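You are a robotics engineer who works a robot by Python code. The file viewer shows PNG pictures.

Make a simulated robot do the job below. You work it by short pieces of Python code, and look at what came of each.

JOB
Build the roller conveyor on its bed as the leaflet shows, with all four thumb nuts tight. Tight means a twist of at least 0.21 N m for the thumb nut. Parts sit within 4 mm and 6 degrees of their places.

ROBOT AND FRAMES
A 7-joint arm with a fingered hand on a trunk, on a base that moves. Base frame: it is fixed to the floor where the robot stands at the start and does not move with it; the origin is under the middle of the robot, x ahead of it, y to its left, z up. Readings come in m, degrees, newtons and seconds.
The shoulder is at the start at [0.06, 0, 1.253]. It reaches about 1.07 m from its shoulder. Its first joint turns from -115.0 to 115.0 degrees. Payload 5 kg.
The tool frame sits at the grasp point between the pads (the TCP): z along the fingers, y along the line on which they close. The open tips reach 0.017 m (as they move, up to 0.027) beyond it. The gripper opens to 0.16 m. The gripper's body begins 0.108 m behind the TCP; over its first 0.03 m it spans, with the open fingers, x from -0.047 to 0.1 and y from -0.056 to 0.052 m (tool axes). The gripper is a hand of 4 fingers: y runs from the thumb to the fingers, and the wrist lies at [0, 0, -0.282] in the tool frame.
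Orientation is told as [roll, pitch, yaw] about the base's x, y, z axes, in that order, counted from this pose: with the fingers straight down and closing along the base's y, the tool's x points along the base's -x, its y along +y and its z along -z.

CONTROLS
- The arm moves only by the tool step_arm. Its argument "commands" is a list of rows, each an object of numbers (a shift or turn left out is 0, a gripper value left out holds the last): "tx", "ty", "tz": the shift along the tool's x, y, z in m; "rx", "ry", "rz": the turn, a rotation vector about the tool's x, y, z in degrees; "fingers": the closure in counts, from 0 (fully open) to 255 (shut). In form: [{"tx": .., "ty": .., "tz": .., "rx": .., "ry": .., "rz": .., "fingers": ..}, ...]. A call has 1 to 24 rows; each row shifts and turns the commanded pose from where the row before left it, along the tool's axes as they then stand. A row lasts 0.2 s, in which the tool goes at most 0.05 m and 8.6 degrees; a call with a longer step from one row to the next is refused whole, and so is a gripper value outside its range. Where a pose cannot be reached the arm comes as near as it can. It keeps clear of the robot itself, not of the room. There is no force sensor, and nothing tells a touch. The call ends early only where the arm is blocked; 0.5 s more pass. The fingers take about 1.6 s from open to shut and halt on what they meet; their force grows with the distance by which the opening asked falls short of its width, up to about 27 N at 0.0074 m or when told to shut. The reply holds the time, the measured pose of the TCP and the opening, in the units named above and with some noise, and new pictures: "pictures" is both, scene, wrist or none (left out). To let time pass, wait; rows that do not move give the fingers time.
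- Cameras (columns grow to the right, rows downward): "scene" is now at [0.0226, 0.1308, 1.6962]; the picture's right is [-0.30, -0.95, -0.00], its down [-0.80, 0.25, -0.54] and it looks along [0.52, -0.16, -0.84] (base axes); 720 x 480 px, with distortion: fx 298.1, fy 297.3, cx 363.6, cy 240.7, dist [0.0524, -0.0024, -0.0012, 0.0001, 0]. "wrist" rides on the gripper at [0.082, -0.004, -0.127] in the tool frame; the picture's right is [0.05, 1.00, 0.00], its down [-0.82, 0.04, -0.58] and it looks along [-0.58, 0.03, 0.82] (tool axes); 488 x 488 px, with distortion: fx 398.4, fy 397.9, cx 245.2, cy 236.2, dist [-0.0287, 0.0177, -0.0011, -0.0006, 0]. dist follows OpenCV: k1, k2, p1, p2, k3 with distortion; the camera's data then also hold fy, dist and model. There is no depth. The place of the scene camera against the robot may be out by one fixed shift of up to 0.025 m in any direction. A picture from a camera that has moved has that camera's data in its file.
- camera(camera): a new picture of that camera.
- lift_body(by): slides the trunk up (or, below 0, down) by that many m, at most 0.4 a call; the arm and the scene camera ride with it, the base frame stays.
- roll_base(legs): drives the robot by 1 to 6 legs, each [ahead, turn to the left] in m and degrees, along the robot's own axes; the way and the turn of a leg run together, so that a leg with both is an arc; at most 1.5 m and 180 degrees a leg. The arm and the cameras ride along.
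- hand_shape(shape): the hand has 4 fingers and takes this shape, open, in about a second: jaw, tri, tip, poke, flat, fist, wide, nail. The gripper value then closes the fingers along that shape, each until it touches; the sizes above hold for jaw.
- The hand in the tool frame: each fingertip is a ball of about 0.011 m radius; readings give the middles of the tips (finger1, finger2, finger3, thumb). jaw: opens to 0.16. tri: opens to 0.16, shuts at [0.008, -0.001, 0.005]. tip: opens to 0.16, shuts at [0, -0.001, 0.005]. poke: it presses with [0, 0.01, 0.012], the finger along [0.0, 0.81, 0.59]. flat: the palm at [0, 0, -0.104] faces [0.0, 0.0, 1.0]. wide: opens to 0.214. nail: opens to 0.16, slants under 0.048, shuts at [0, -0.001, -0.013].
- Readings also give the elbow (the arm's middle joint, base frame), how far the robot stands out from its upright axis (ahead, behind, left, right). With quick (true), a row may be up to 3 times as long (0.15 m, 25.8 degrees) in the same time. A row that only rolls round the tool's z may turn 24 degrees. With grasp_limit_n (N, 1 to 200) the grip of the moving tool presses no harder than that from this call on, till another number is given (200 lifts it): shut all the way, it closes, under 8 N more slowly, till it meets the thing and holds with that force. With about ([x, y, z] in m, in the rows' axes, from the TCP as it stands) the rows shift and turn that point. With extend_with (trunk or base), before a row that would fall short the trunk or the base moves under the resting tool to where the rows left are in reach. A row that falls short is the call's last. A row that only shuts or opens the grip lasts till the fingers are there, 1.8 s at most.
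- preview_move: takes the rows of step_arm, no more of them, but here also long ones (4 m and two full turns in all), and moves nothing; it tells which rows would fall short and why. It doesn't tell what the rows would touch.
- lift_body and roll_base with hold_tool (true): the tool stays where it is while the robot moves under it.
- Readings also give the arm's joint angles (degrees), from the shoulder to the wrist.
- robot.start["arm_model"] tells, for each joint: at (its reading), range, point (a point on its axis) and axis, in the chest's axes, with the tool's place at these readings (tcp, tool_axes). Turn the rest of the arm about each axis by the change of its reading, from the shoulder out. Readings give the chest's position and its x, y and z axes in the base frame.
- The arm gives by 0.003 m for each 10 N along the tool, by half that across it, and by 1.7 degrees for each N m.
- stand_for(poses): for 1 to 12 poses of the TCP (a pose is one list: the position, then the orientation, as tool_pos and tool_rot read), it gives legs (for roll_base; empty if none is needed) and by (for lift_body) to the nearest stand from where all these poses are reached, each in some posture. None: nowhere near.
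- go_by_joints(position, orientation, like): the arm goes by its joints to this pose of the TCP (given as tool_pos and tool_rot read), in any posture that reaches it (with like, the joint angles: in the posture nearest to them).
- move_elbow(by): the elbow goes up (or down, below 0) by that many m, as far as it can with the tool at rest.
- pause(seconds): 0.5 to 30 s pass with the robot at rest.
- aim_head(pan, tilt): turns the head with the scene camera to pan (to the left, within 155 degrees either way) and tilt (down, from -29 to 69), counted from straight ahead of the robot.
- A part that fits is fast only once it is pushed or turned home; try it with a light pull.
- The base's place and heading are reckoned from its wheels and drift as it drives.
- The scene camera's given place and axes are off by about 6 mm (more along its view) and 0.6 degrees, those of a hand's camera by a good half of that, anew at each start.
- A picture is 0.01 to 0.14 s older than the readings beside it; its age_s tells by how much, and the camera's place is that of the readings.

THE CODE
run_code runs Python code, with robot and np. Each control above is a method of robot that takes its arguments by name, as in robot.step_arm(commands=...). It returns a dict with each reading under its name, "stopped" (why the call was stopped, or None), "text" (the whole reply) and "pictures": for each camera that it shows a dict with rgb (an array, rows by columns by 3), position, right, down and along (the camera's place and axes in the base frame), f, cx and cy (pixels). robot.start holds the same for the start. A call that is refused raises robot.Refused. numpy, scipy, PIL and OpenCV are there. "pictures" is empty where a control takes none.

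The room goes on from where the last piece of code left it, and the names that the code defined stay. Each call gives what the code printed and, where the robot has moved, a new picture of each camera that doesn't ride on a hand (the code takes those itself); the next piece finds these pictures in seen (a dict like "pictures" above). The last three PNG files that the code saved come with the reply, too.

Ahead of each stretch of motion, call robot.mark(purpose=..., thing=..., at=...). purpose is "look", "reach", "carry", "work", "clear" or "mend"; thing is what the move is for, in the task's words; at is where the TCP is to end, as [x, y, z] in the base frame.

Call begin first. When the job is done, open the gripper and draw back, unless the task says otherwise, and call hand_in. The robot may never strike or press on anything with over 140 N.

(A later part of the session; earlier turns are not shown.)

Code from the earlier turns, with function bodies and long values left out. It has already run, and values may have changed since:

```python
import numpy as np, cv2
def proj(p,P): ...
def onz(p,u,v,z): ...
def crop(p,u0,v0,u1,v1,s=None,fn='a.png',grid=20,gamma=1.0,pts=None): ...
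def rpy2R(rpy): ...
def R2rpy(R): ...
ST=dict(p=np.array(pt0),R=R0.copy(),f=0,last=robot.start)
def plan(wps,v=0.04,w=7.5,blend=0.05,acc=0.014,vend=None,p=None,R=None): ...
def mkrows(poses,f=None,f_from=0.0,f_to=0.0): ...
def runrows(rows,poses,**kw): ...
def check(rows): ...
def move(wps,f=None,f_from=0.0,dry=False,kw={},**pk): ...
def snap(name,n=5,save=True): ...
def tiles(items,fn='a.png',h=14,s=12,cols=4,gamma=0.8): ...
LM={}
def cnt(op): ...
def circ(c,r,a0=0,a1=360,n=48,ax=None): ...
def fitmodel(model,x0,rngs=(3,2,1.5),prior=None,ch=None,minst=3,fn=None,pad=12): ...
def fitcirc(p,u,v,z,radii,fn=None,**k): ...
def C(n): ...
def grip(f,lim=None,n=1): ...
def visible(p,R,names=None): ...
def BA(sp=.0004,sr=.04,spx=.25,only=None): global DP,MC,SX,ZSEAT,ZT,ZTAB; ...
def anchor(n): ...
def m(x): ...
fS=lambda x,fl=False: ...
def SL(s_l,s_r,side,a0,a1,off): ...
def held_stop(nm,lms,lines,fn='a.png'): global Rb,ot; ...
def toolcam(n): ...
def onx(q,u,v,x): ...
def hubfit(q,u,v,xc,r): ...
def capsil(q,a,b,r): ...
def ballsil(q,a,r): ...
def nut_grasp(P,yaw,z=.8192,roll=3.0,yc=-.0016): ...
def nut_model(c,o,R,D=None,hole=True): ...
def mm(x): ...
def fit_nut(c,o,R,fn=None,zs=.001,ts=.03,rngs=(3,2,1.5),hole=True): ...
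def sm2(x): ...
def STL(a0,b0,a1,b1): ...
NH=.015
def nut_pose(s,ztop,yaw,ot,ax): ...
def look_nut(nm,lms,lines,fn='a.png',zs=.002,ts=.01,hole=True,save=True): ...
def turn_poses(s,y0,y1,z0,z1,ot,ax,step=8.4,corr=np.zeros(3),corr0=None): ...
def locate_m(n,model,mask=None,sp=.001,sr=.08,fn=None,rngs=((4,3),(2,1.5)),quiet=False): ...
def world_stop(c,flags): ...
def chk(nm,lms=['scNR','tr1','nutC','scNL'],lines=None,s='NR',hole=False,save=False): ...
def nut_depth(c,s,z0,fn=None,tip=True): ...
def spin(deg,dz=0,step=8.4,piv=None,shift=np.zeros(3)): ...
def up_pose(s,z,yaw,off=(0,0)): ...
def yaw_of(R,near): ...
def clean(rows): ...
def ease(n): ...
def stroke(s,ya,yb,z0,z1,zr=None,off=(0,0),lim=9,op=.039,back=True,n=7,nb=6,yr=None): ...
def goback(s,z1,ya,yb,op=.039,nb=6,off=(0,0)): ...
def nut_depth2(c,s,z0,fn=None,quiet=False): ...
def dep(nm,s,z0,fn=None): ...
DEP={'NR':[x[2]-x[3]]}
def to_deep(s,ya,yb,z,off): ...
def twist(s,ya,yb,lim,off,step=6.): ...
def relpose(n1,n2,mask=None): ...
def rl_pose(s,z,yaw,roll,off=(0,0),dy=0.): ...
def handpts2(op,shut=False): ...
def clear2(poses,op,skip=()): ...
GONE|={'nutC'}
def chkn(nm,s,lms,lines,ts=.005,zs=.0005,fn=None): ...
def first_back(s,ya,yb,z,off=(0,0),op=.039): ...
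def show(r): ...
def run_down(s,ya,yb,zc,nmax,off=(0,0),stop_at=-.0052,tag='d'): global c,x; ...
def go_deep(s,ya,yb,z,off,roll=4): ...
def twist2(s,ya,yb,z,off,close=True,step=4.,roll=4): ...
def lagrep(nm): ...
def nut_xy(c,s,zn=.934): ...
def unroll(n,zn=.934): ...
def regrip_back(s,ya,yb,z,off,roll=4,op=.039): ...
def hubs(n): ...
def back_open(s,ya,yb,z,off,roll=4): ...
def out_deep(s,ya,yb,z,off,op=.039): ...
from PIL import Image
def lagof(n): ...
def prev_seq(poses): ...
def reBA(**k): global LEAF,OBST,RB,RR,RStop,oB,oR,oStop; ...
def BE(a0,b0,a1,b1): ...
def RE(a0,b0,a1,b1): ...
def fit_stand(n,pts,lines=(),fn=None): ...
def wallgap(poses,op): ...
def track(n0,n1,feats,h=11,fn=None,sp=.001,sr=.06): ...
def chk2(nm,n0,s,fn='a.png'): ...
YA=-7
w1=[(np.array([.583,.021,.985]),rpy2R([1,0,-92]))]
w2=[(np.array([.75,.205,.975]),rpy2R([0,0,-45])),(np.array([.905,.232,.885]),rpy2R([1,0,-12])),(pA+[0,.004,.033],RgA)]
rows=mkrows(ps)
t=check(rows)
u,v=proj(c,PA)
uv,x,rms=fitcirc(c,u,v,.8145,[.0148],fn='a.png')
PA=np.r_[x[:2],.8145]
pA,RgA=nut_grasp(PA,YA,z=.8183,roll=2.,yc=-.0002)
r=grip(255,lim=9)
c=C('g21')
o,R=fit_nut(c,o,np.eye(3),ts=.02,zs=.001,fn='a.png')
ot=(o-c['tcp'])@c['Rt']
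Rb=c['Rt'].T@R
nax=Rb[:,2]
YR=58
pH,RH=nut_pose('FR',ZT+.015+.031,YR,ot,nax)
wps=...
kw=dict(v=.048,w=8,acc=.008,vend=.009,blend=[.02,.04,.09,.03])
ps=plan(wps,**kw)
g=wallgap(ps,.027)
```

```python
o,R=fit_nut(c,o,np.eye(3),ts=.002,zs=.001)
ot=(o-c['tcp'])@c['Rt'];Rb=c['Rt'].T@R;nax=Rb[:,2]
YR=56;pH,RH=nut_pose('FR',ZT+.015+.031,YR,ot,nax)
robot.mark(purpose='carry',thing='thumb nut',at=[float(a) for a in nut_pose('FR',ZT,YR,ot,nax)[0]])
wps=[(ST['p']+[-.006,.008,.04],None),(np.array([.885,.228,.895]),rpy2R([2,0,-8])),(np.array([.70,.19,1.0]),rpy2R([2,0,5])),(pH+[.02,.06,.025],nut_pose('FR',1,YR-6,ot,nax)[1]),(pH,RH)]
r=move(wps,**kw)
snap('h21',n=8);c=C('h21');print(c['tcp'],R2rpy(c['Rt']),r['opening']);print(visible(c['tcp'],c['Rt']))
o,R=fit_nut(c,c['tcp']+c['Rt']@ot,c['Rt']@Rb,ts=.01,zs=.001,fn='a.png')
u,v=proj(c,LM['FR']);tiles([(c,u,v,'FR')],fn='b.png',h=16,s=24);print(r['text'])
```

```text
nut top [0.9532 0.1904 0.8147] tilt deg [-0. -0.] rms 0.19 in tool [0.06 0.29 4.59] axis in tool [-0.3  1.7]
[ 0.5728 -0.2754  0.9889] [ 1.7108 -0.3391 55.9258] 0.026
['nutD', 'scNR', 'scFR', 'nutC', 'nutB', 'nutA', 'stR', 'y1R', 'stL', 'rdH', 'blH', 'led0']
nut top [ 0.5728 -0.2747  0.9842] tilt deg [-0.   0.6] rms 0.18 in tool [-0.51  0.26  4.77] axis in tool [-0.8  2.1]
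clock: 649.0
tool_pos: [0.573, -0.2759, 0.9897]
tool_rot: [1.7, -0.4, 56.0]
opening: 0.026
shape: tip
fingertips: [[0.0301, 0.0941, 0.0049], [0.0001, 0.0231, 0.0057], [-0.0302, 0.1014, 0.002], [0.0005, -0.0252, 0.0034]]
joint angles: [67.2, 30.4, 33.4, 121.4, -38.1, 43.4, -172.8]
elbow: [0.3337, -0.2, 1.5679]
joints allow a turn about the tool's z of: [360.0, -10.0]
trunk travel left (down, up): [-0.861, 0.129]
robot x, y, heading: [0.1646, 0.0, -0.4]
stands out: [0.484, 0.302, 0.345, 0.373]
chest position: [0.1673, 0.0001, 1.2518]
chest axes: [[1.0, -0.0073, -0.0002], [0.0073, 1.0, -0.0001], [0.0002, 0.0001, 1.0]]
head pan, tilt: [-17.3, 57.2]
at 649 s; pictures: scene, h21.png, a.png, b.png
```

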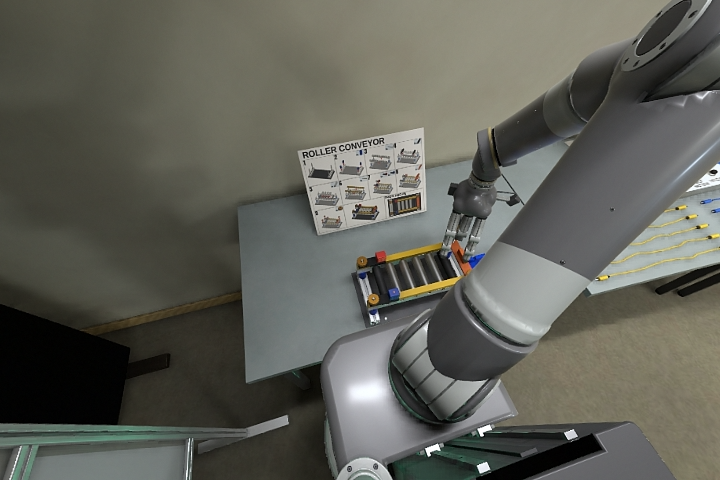

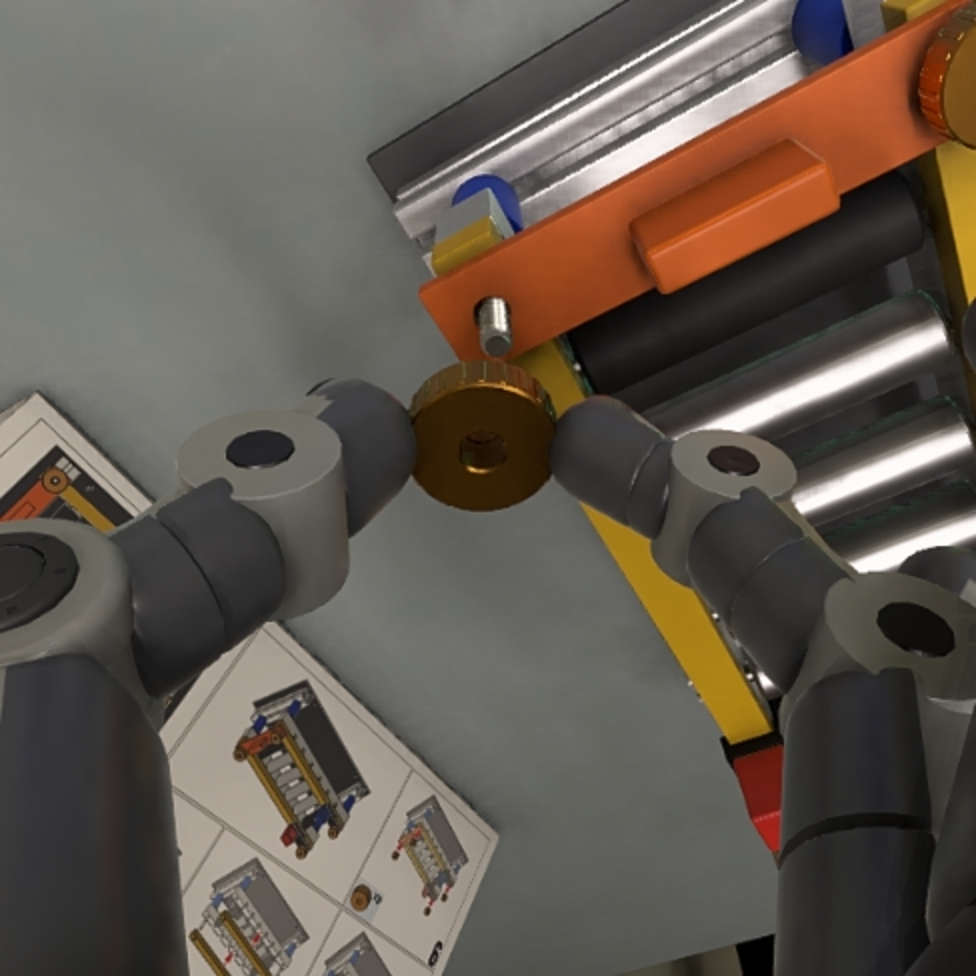

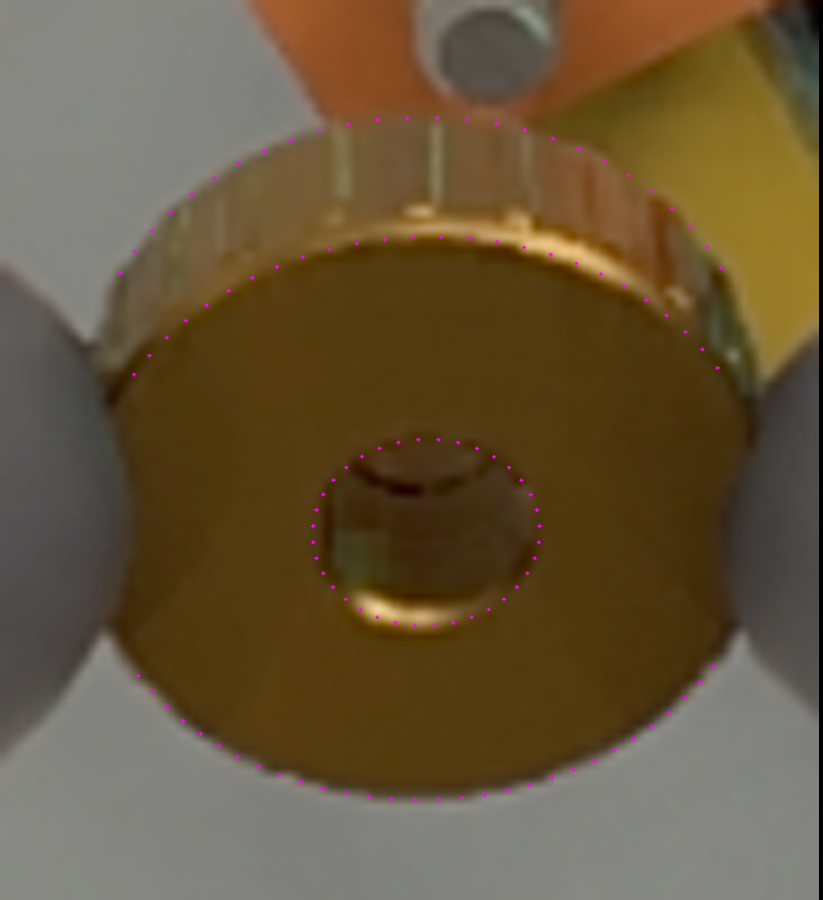

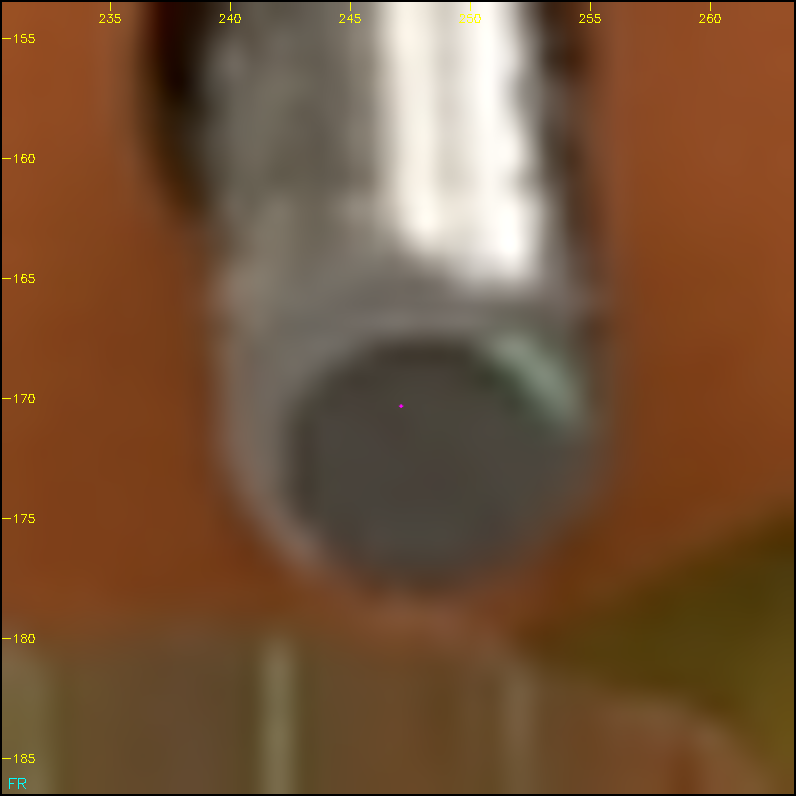

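```python
uv,x,rms=fitcirc(c,248.2,172.6,ZT,[.00305],fn='c.png',rngs=(1.5,1.2,1));print(uv,x,rms)
S_=onz(c,248.2,172.6,ZT);print('stud seen at',S_,(S_-LM['FR'])*1e3,(x[:2]-LM['FR'][:2])*1e3)
S_[:2]=.5*(S_[:2]+x[:2]);DP['h21']=np.r_[LM['FR'][:2]-S_[:2],0,0,0,0];anchor('h21');c=C('h21')
o,R=fit_nut(c,c['tcp']+c['Rt']@ot,c['Rt']@Rb,ts=.007,zs=.0005)
ot=(o-c['tcp'])@c['Rt'];Rb=c['Rt'].T@R;nax=Rb[:,2]
YR=52
r=move([nut_pose('FR',ZT+.015+.0025,YR,ot,nax)],v=.012,acc=.005,vend=.003)
snap('j21',n=8,save=False)
FE=[(210,146,.917),(184,79,.8015),(243,89,.838),(332,146,.943),(316,111,.919),(397,70,.919),(19,197,.803),(218,133,.913)]
c=track('h21','j21',FE,fn='b.png')
o,R=fit_nut(c,c['tcp']+c['Rt']@ot,c['Rt']@Rb,ts=.005,zs=.0005,hole=True)
print(' stud - nut top',((LM['FR']-o)*1e3).round(2),' bottom',((LM['FR']-o+R[:,2]*NH)*1e3).round(2),'cmd-act',((ST['p']-c['tcp'])*1e3).round(2),r['joint angles'],r["joints allow a turn about the tool's z of"])
crop(c,140,80,340,280,fn='a.png')
```

```text
[248.5033 172.8007] [ 0.5693 -0.2714  0.0029] 0.21193772126444677
stud seen at [ 0.5694 -0.2716  0.9376] [0.1464 1.2554 0.1275] [0.0773 1.4238]
nut top [ 0.5726 -0.276   0.9842] tilt deg [-0.   0.6] rms 0.18 in tool [-0.49  0.26  4.73] axis in tool [-0.8  2. ]
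j21 tcp [ 0.569  -0.2734  0.9599] d [-1.03 -0.88  0.58] [-0.01  0.08 -0.  ] [([-0.1, 0.2], 0.81), ([0.1, -0.1], 0.99), ([2.5, -1.3], 0.9), ([-0.8, 0.4], 0.91), ([0.3, -0.5], 0.98), ([0.0, -0.0], 0.97), ([0.5, -0.7], 0.71)]
nut top [ 0.569  -0.2728  0.9552] tilt deg [0.  0.1] rms 0.17 in tool [-0.43  0.24  4.7 ] axis in tool [-0.8  2.1]
 stud - nut top [  0.3   -0.06 -17.72]  bottom [ 0.31 -0.05 -2.72] cmd-act [ 0.28 -0.13 -0.07] [70.0, 35.4, 36.3, 122.0, -45.3, 41.1, -162.3] [360.0, -20.0]
at 651 s; pictures: scene, c.png, b.png, a.png
```

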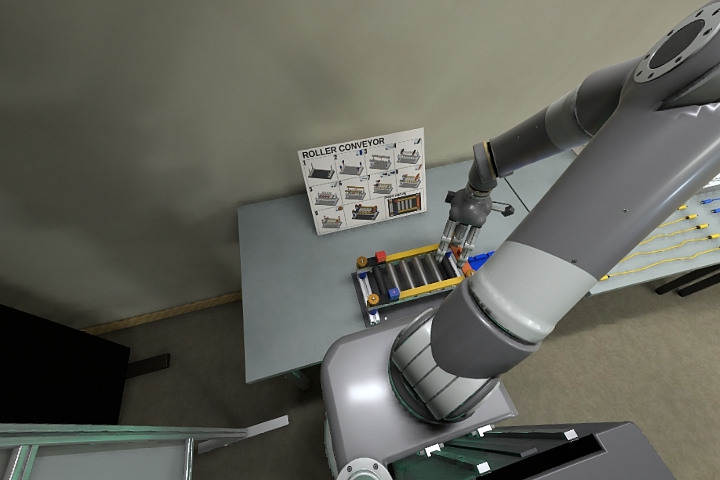

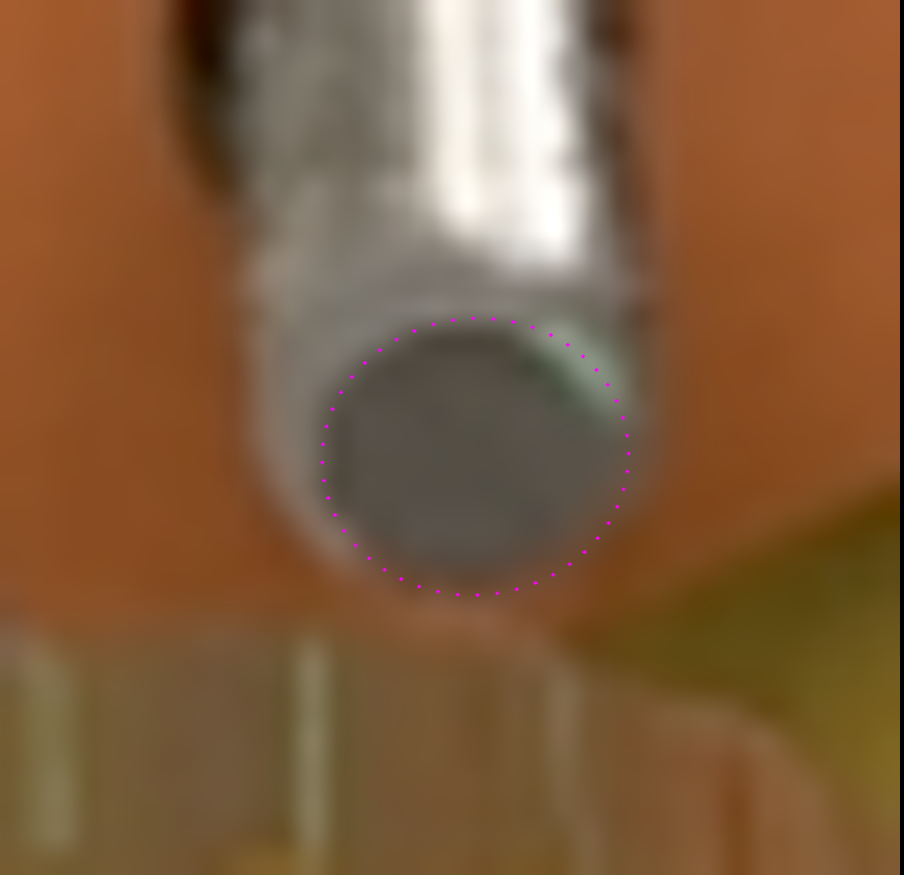

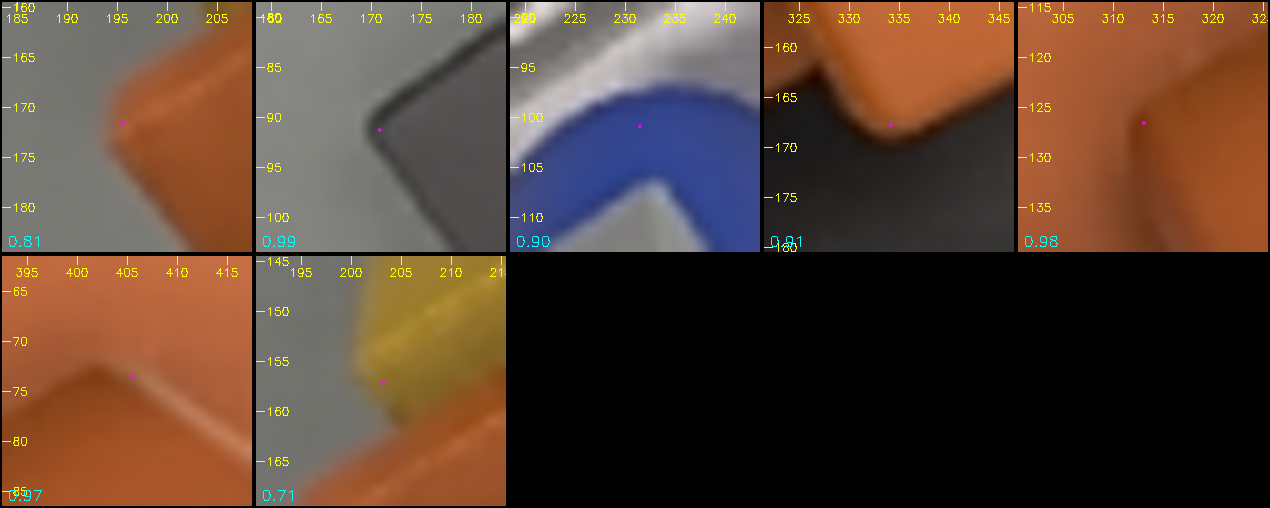

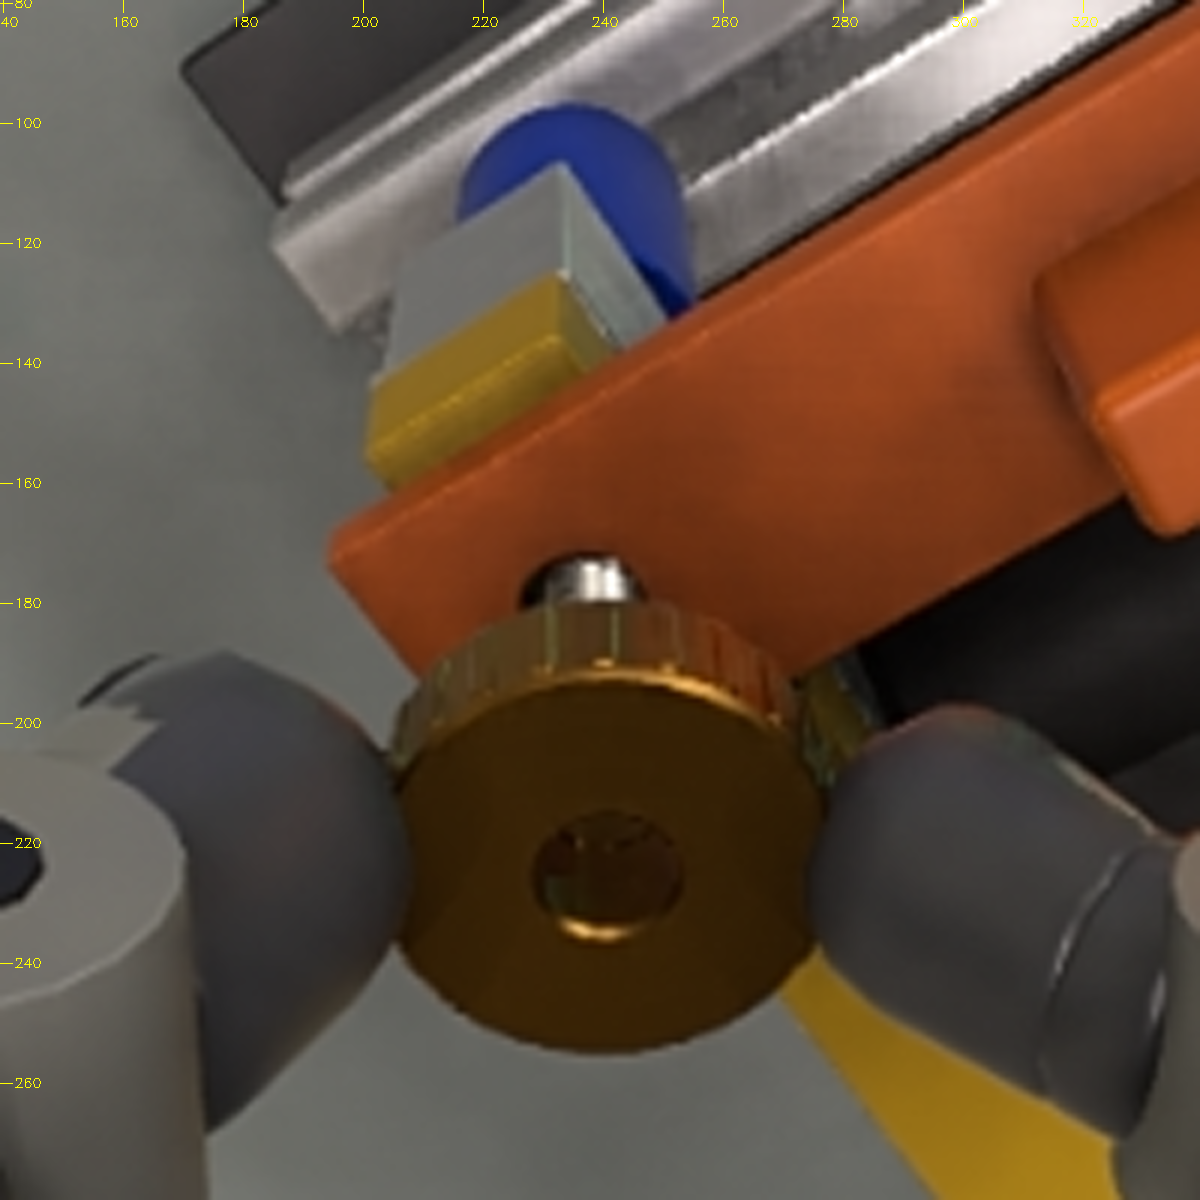

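```python
anchor('j21')
r=move([nut_pose('FR',ZT+.015+.001,YR,ot,nax),nut_pose('FR',ZT+.015-.005,YR,ot,nax)],v=.003,acc=.003,blend=.001)
c,o,R=chk2('j21b','h21','FR')
```

```text
j21b tcp [ 0.5689 -0.2743  0.9515] d [-0.81 -0.79  0.56] [-0.    0.01  0.  ] [([-0.3, 0.5], 0.72), ([0.2, -0.2], 0.99), ([-0.3, 0.4], 0.9), ([-4.7, 2.0], 0.89), ([0.1, -0.2], 0.96), ([0.0, -0.1], 0.97), ([0.5, -0.7], 0.7)]
nut top [ 0.5687 -0.2738  0.9472] tilt deg [0.3 0.3] rms 0.17 in tool [-0.21  0.24  4.33] axis in tool [-1.3  2. ]
 stud - nut top [ 0.52  0.99 -9.73]  bottom [0.59 1.07 5.27] cmd-act [0.38 0.74 0.79] open 0.026
at 652 s; pictures: scene, a.png
```

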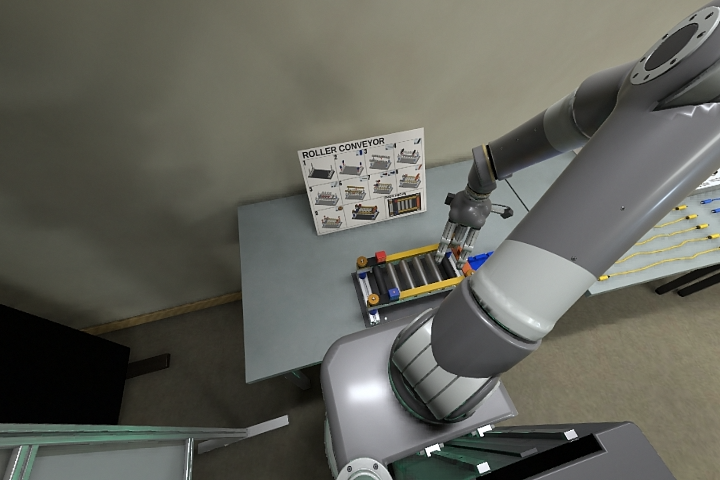

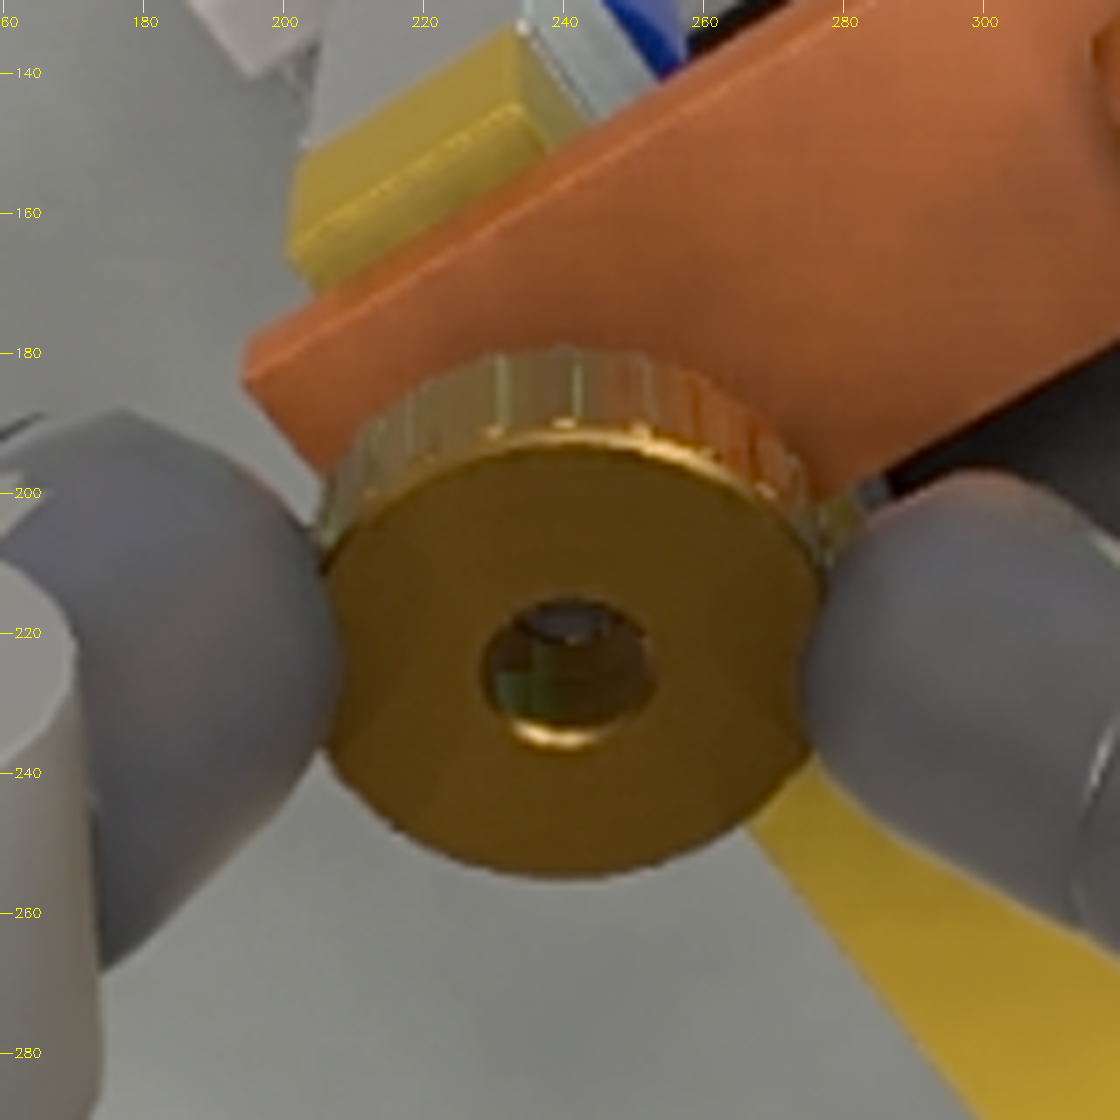

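```python
anchor('j21b')
SF=LM['FR']+[-.0002,-.0004,0]
r=move([nut_pose(SF,ZT+.008,YR,ot,nax),nut_pose(SF,.9372,YR,ot,nax)],v=.003,acc=.003,blend=.001)
c,o,R=chk2('j21c','h21','FR')
x=nut_depth(c,'FR',o[2],fn='b.png');print(r['joints allow a turn about the tool\'s z of'])
```

```text
j21c tcp [ 0.5692 -0.2736  0.9435] d [-0.94 -0.88  0.14] [ 0.01 -0.02  0.01] [([-1.7, -5.5], 0.63), ([-0.1, -0.0], 0.99), ([0.1, 0.4], 0.9), ([-5.5, 2.2], 0.85), ([0.2, -0.3], 0.94), ([-0.1, -0.1], 0.97), ([-0.0, -0.1], 0.66)]
nut top [ 0.5689 -0.2731  0.9399] tilt deg [0.5 1. ] rms 0.16 in tool [-0.12  0.44  3.62] axis in tool [-1.9  2.2]
 stud - nut top [ 0.38  0.28 -2.38]  bottom [ 0.51  0.53 12.62] cmd-act [-0.17 -0.34 -1.56] open 0.0264
nut top over tip mm 1.58 axis off mm [-0.15 -0.04] rms 0.16
[360.0, -20.0]
at 653 s; pictures: scene, a.png, b.png
```

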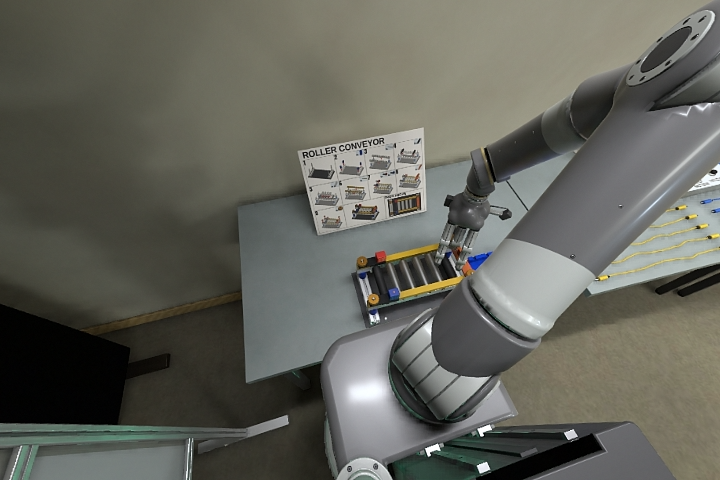

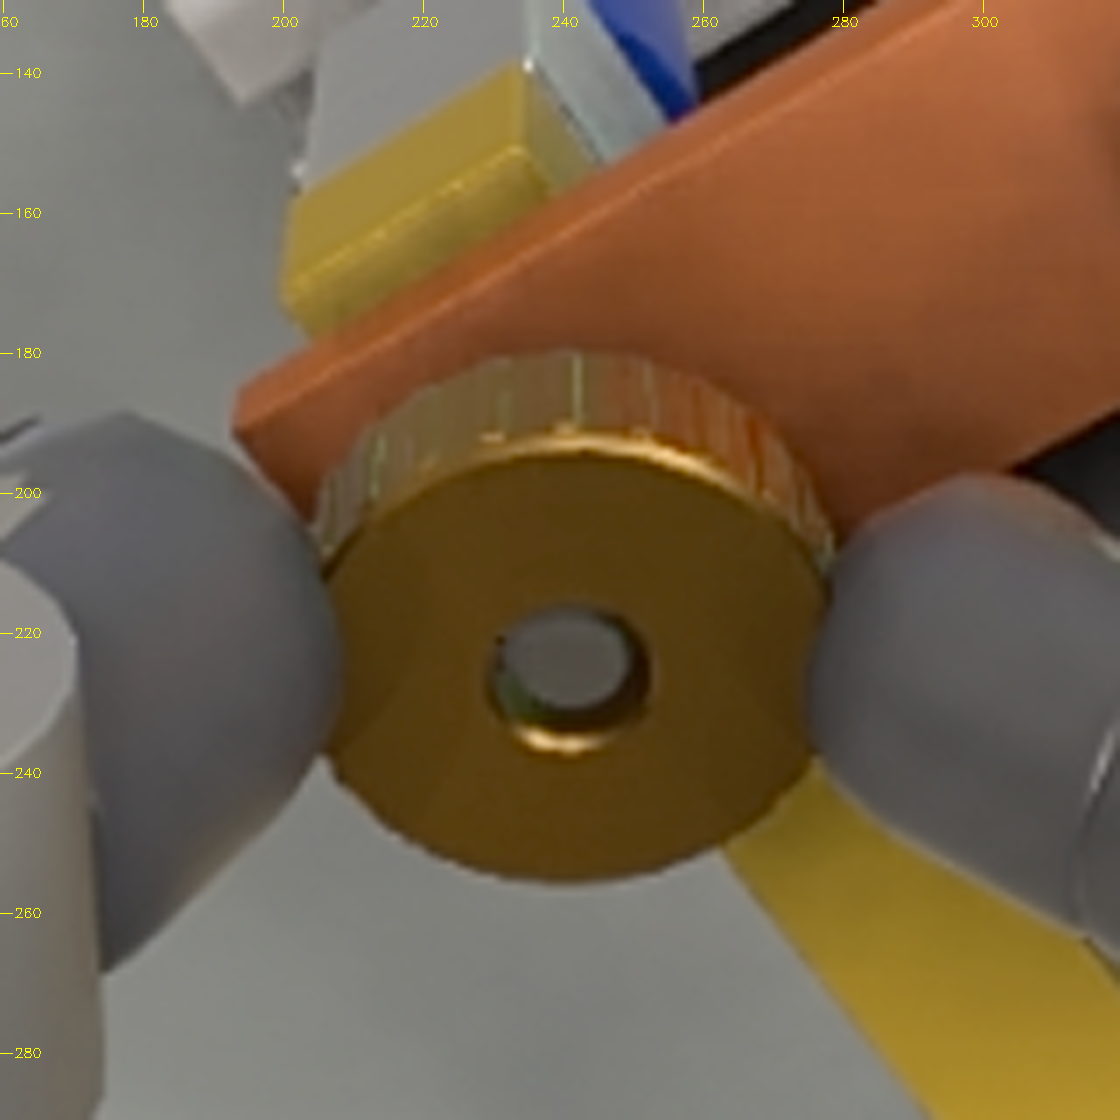

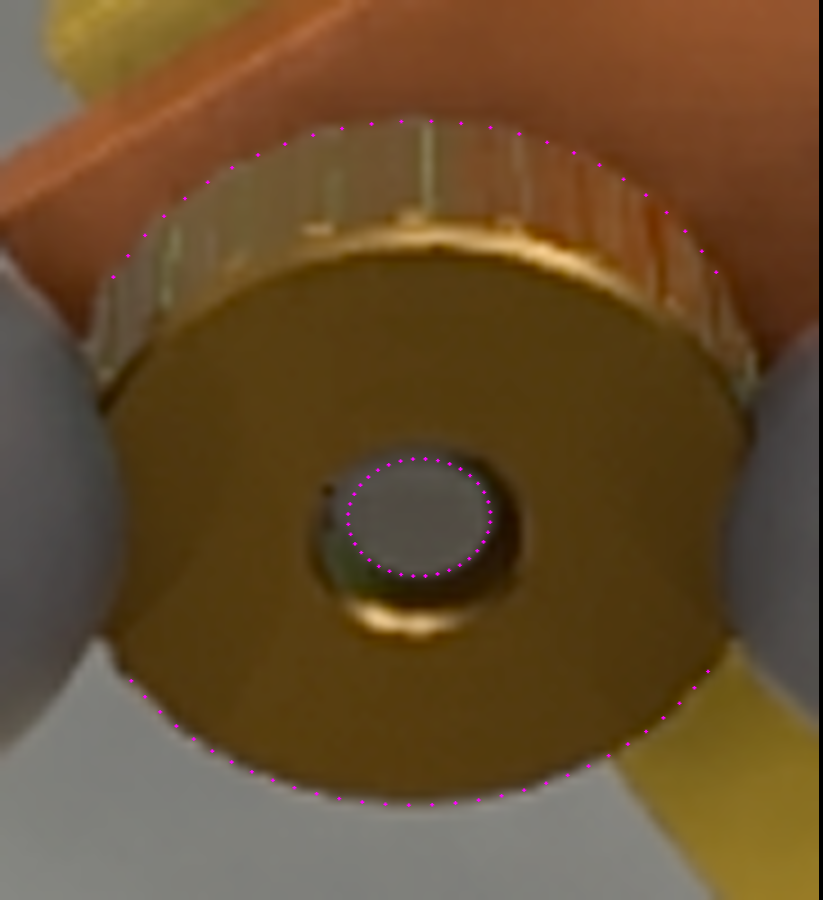

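```python
robot.mark(purpose='work',thing='thumb nut',at=[float(LM['FR'][0]),float(LM['FR'][1]),0.940])
ps=spin(-112,-.0004);print(clear2(ps,.027,skip=('FR',)))
rows=mkrows(ps);t=check(rows);assert t.startswith('every'),t
r=runrows(rows,ps)
c,x=dep('t21a','FR',ZT+.0012,fn='b.png')
off=(0,-.0002)
r=first_back('FR',-60,55,.9410,off)
c,x=dep('d21a','FR',ZT+.0012,fn='a.png');DEP['FR']=[x[2]-x[3]];print(c['tcp'],r['opening'],r['joint angles'])
```

```text
{'NR': 0.05, 'NL': 0.173, 'FL': 0.148, 'leaf': 0.147, 'stop': 0.0022, 'fin': 0.005, 'redP': 0.0892, 'redC': 0.0817, 'bluP': 0.1122, 'bluC': 0.1069, 'conv': 0.0076, 'bed': 0.0871}
nut top over tip mm 1.07 axis off mm [1.03 0.58] rms 0.1
  nut in tool [-1.71  0.6   4.45] cmd-act [-0.3  -1.89 -1.58]
Traceback (most recent call last):
  File "code248", line 7, in <module>
    r=first_back('FR',-60,55,.9410,off)
  File "code189", line 6, in first_back
    return runrows(rows,ps)
  File "code7", line 41, in runrows
    r=robot.step_arm(commands=rows[k:k+24],**kw);ST['last']=r;LOG.append(r['text'])
Refused: row 4 steps farther than a row can; nothing moved
at 656 s; pictures: scene, b.png
```

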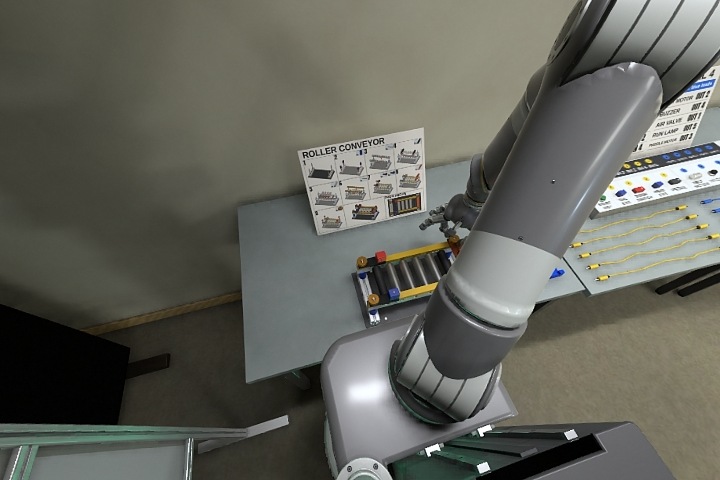

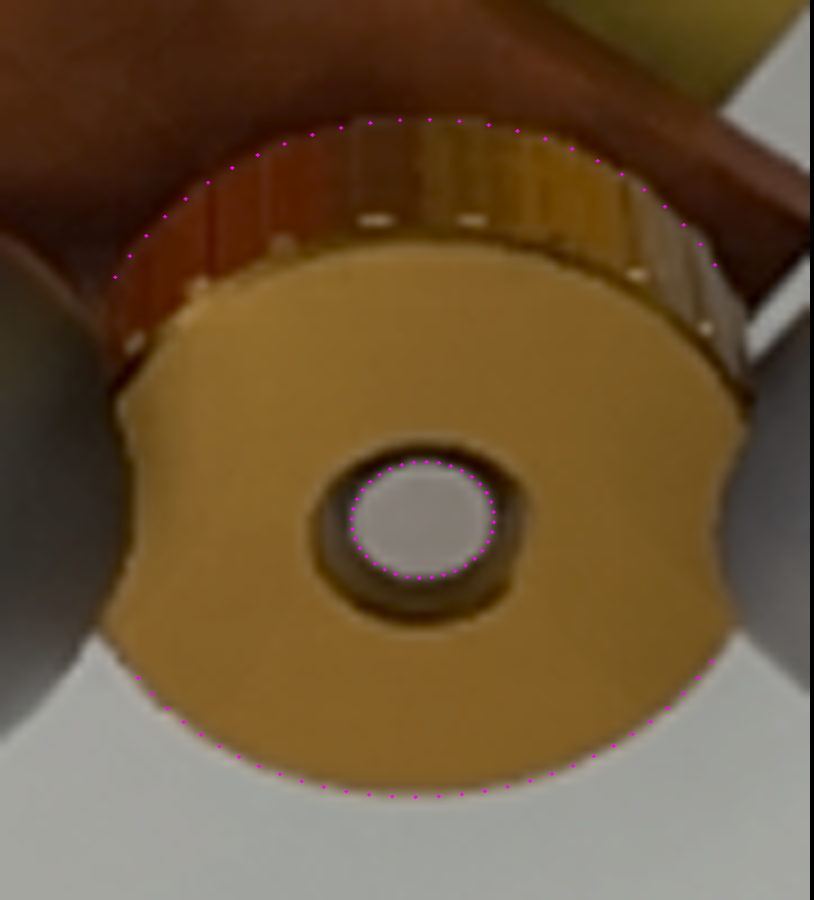

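```python
off=(.0002,-.0006)
ps=[(ST['p'].copy(),ST['R'].copy()),up_pose('FR',.9410,-52.5,off)]+[up_pose('FR',.9410,-52.5+107.5*t,off) for t in ease(6)]
rows=clean(mkrows(ps));rows[0]=dict(fingers=cnt(.039));t=check(rows);assert t.startswith('every'),t
r=runrows(rows,ps)
c,x=dep('d21a','FR',ZT+.0011,fn='a.png');DEP['FR']=[x[2]-x[3]];print(c['tcp'],r['opening'],r['joint angles'])
print(clear2([(c['tcp'],c['Rt'])],.039,skip=('FR',)))
Image.fromarray(c['rgb']).resize((976,976),Image.BICUBIC).save('b.png')
```

```text
nut top over tip mm 1.32 axis off mm [0.29 1.58] rms 0.18
  nut in tool [-0.57 -0.34  3.95] cmd-act [ 0.51 -1.92 -1.9 ]
[ 0.569  -0.2715  0.9429] 0.0399 [67.2, 35.9, 33.2, 123.9, -48.4, 35.7, -159.1]
{'NR': 0.03, 'NL': 0.183, 'FL': 0.2, 'leaf': 0.221, 'stop': 0.0059, 'fin': 0.0062, 'redP': 0.1394, 'redC': 0.1361, 'bluP': 0.1196, 'bluC': 0.115, 'conv': 0.011, 'bed': 0.0895}
at 659 s; pictures: scene, a.png, b.png
```

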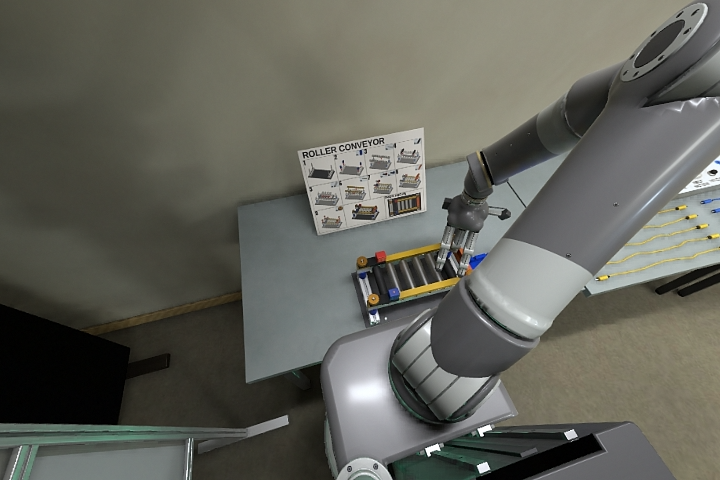

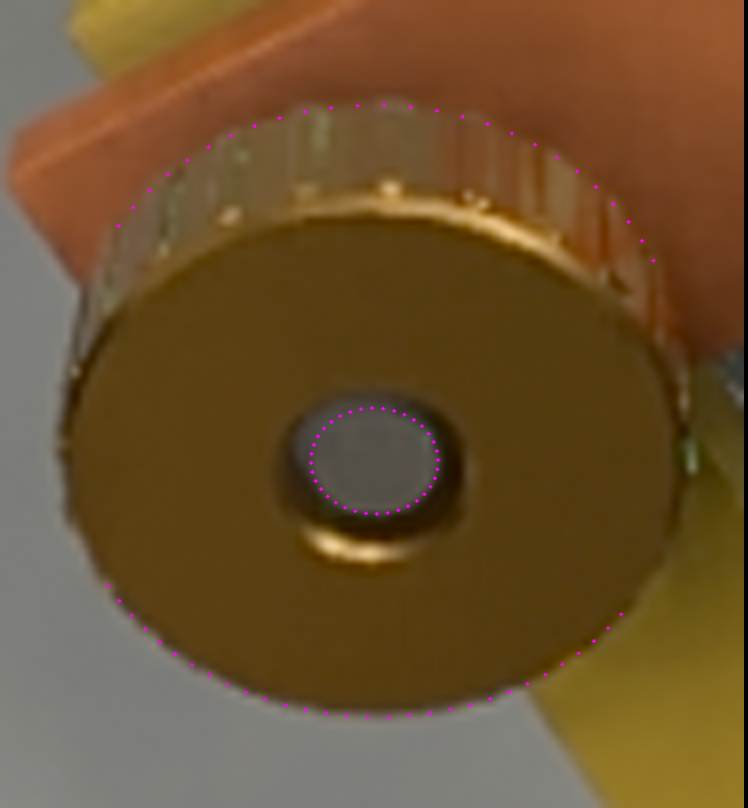

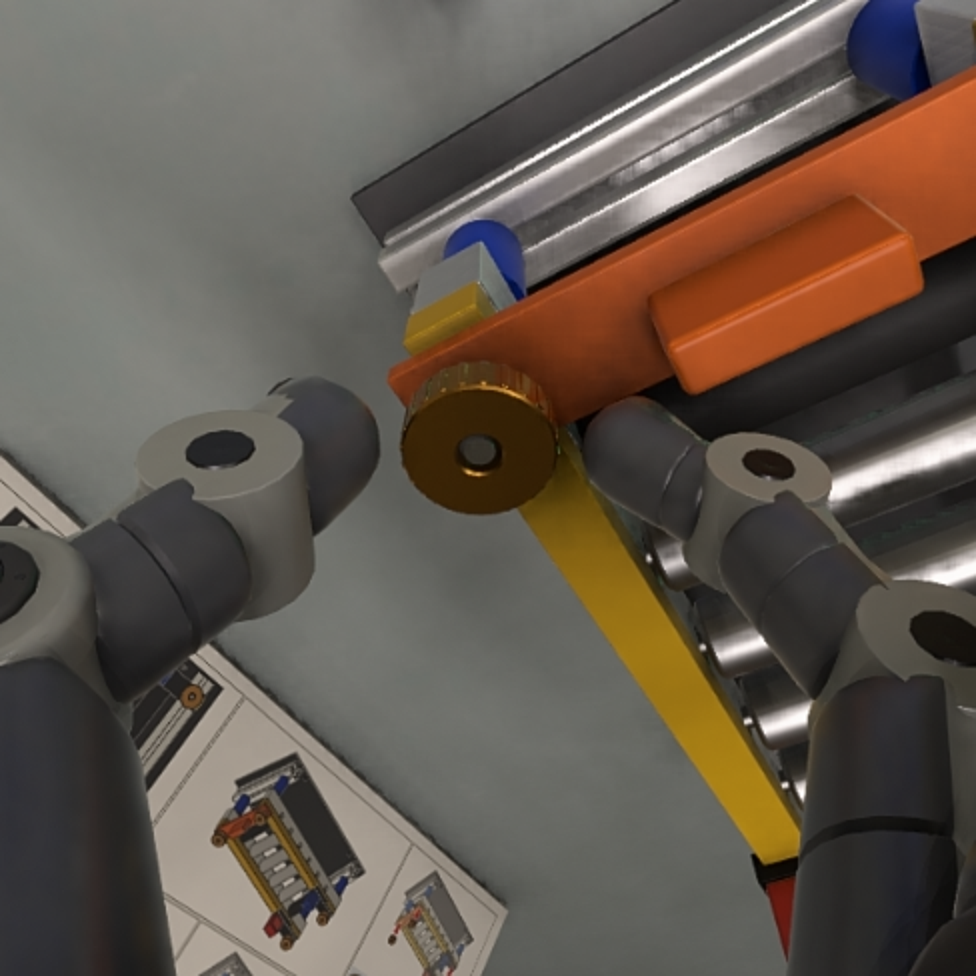

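```python
zc=run_down('FR',55,-60,.9398,6,off=off)
print(np.round(np.array(DEP['FR'])*1e3,2),zc)
```

```text
nut top over tip mm 0.66 axis off mm [0.46 1.25] rms 0.12
  nut in tool [-0.24  0.01  1.79] cmd-act [-0.12 -1.66 -0.27]
  t 663.9 advance 0.67 tcp z 0.9401 chest 1.2519
nut top over tip mm 0.25 axis off mm [0.71 1.16] rms 0.14
  nut in tool [0.24 0.62 3.22] cmd-act [-1.15 -1.63 -1.34]
  t 668.6 advance 0.4 tcp z 0.9411 chest 1.2519
nut top over tip mm 0.01 axis off mm [0.54 1.47] rms 0.14
  nut in tool [ 0.67 -0.05  2.89] cmd-act [-0.68 -2.66 -1.32]
  t 673.3 advance 0.25 tcp z 0.9405 chest 1.2519
nut top over tip mm -0.6 axis off mm [0.23 1.52] rms 0.2
  nut in tool [-0.51  0.74  2.42] cmd-act [-0.34 -1.28 -0.51]
  t 678.4 advance 0.61 tcp z 0.9395 chest 1.2519
nut top over tip mm -0.83 axis off mm [-0.14  1.56] rms 0.25
  nut in tool [-0.82  0.16  2.88] cmd-act [ 0.67 -1.39 -0.47]
  t 683.5 advance 0.23 tcp z 0.9397 chest 1.2521
nut top over tip mm 1.84 axis off mm [-0.57  0.08] rms 0.43
  nut in tool [2.24 0.48 0.71] cmd-act [-0.9  -2.25 -0.73]
  t 688.6 advance -2.67 tcp z 0.9401 chest 1.2521
[ 1.32  0.66  0.25  0.01 -0.6  -0.83  1.84] 0.9393210809781836
at 689 s; pictures: scene, a.png
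```

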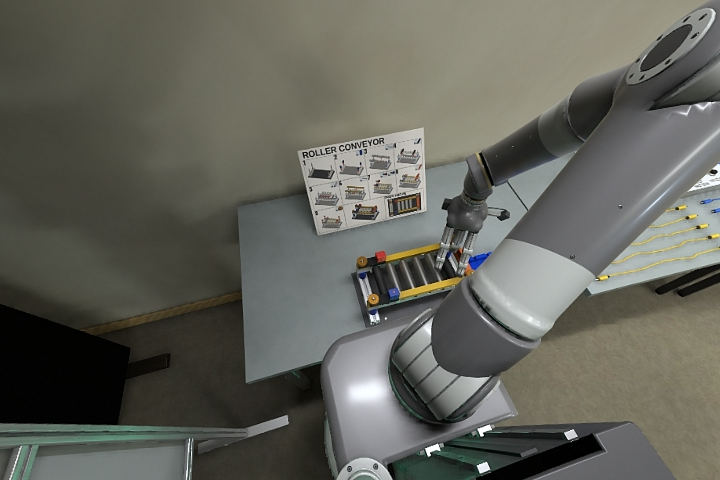

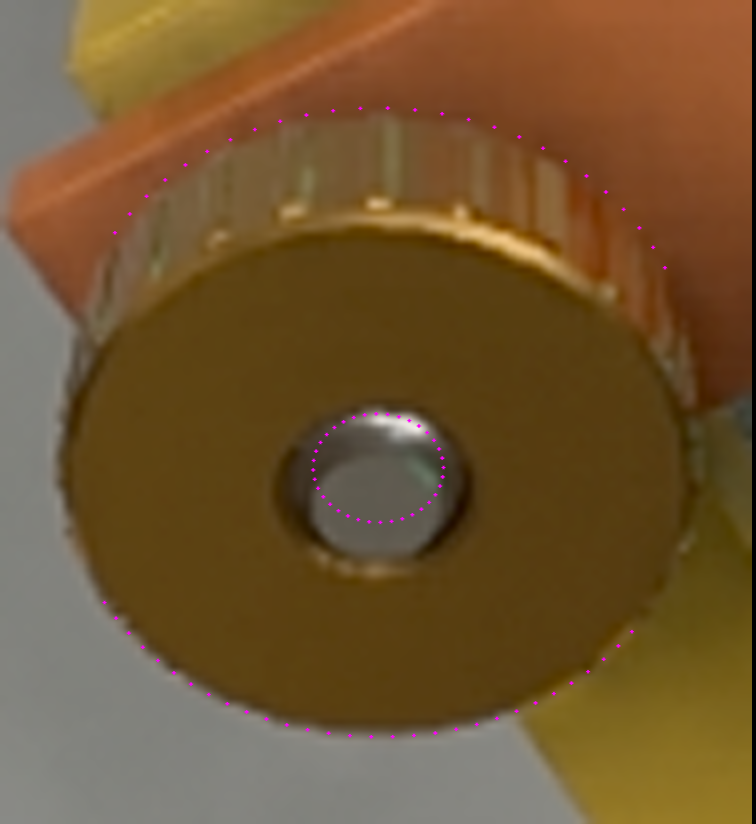

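```python
AX={'FR':np.array([.0003,.0014])}
def nut_depth(c,s,z0,fn=None,tip=True):
    def m(x):
        M=nut_model(c,np.array([x[0],x[1],x[2]]),np.eye(3),hole=False)
        return [M[0],M[2],(c,*circ([x[0],x[1],x[3]],.00305,n=36))]
    def m0(x):
        M=nut_model(c,np.r_[x[:2],z0],np.eye(3),hole=False);return [M[0],M[2]]
    xy,_=fitmodel(m0,LM[s][:2]+AX.get(s,0),rngs=(4,3,2),minst=2)
    x,rms=fitmodel(m,np.r_[xy,z0,ZT],rngs=(2,1.5,1.5),prior=lambda x:[(x[3]-ZT)/.0001],fn=fn,minst=2)
    print('nut top over tip mm',round((x[2]-x[3])*1e3,2),'axis off mm',((x[:2]-LM[s][:2])*1e3).round(2),'rms',round(rms,2));return x
x=nut_depth(C('dFR6'),'FR',ZT-.00125,fn='b.png');DEP['FR'][-1]=x[2]-x[3]
assert -.0017<DEP['FR'][-1]<-.0008
for k in range(5):zc=run_down('FR',55,-60,zc,1,off=off)
print(np.round(np.array(DEP['FR'])*1e3,2),zc)
```

```text
nut top over tip mm -0.96 axis off mm [0.53 1.79] rms 0.2
nut top over tip mm -1.46 axis off mm [0.75 2.39] rms 0.17
  nut in tool [-0.61  0.45  4.14] cmd-act [-0.58 -2.24 -1.  ]
  t 693.3 advance 0.49 tcp z 0.9403 chest 1.2521
nut top over tip mm -2.0 axis off mm [0.73 0.73] rms 0.15
  nut in tool [ 2.39 -0.7   2.31] cmd-act [-1.29 -3.7   1.23]
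  t 698.4 advance 0.54 tcp z 0.9379 chest 1.2526
nut top over tip mm -2.15 axis off mm [-0.17  1.07] rms 0.13
  nut in tool [-0.1  -0.1   3.88] cmd-act [ 0.52 -1.65  0.41]
  t 707.2 advance 0.16 tcp z 0.9394 chest 1.2526
nut top over tip mm -2.71 axis off mm [0.33 1.39] rms 0.15
  nut in tool [-1.05  0.14  4.66] cmd-act [ 0.36 -1.07  0.51]
  t 712.3 advance 0.56 tcp z 0.9396 chest 1.2526
nut top over tip mm -3.05 axis off mm [0.61 1.6 ] rms 0.14
  nut in tool [ 0.02 -0.09  4.91] cmd-act [-0.36 -2.27  0.81]
  t 717.5 advance 0.34 tcp z 0.9395 chest 1.2526
[ 1.32  0.66  0.25  0.01 -0.6  -0.83 -0.96 -1.46 -2.   -2.15 -2.71 -3.05] 0.9405544205238445
at 718 s; pictures: scene, b.png, a.png
```

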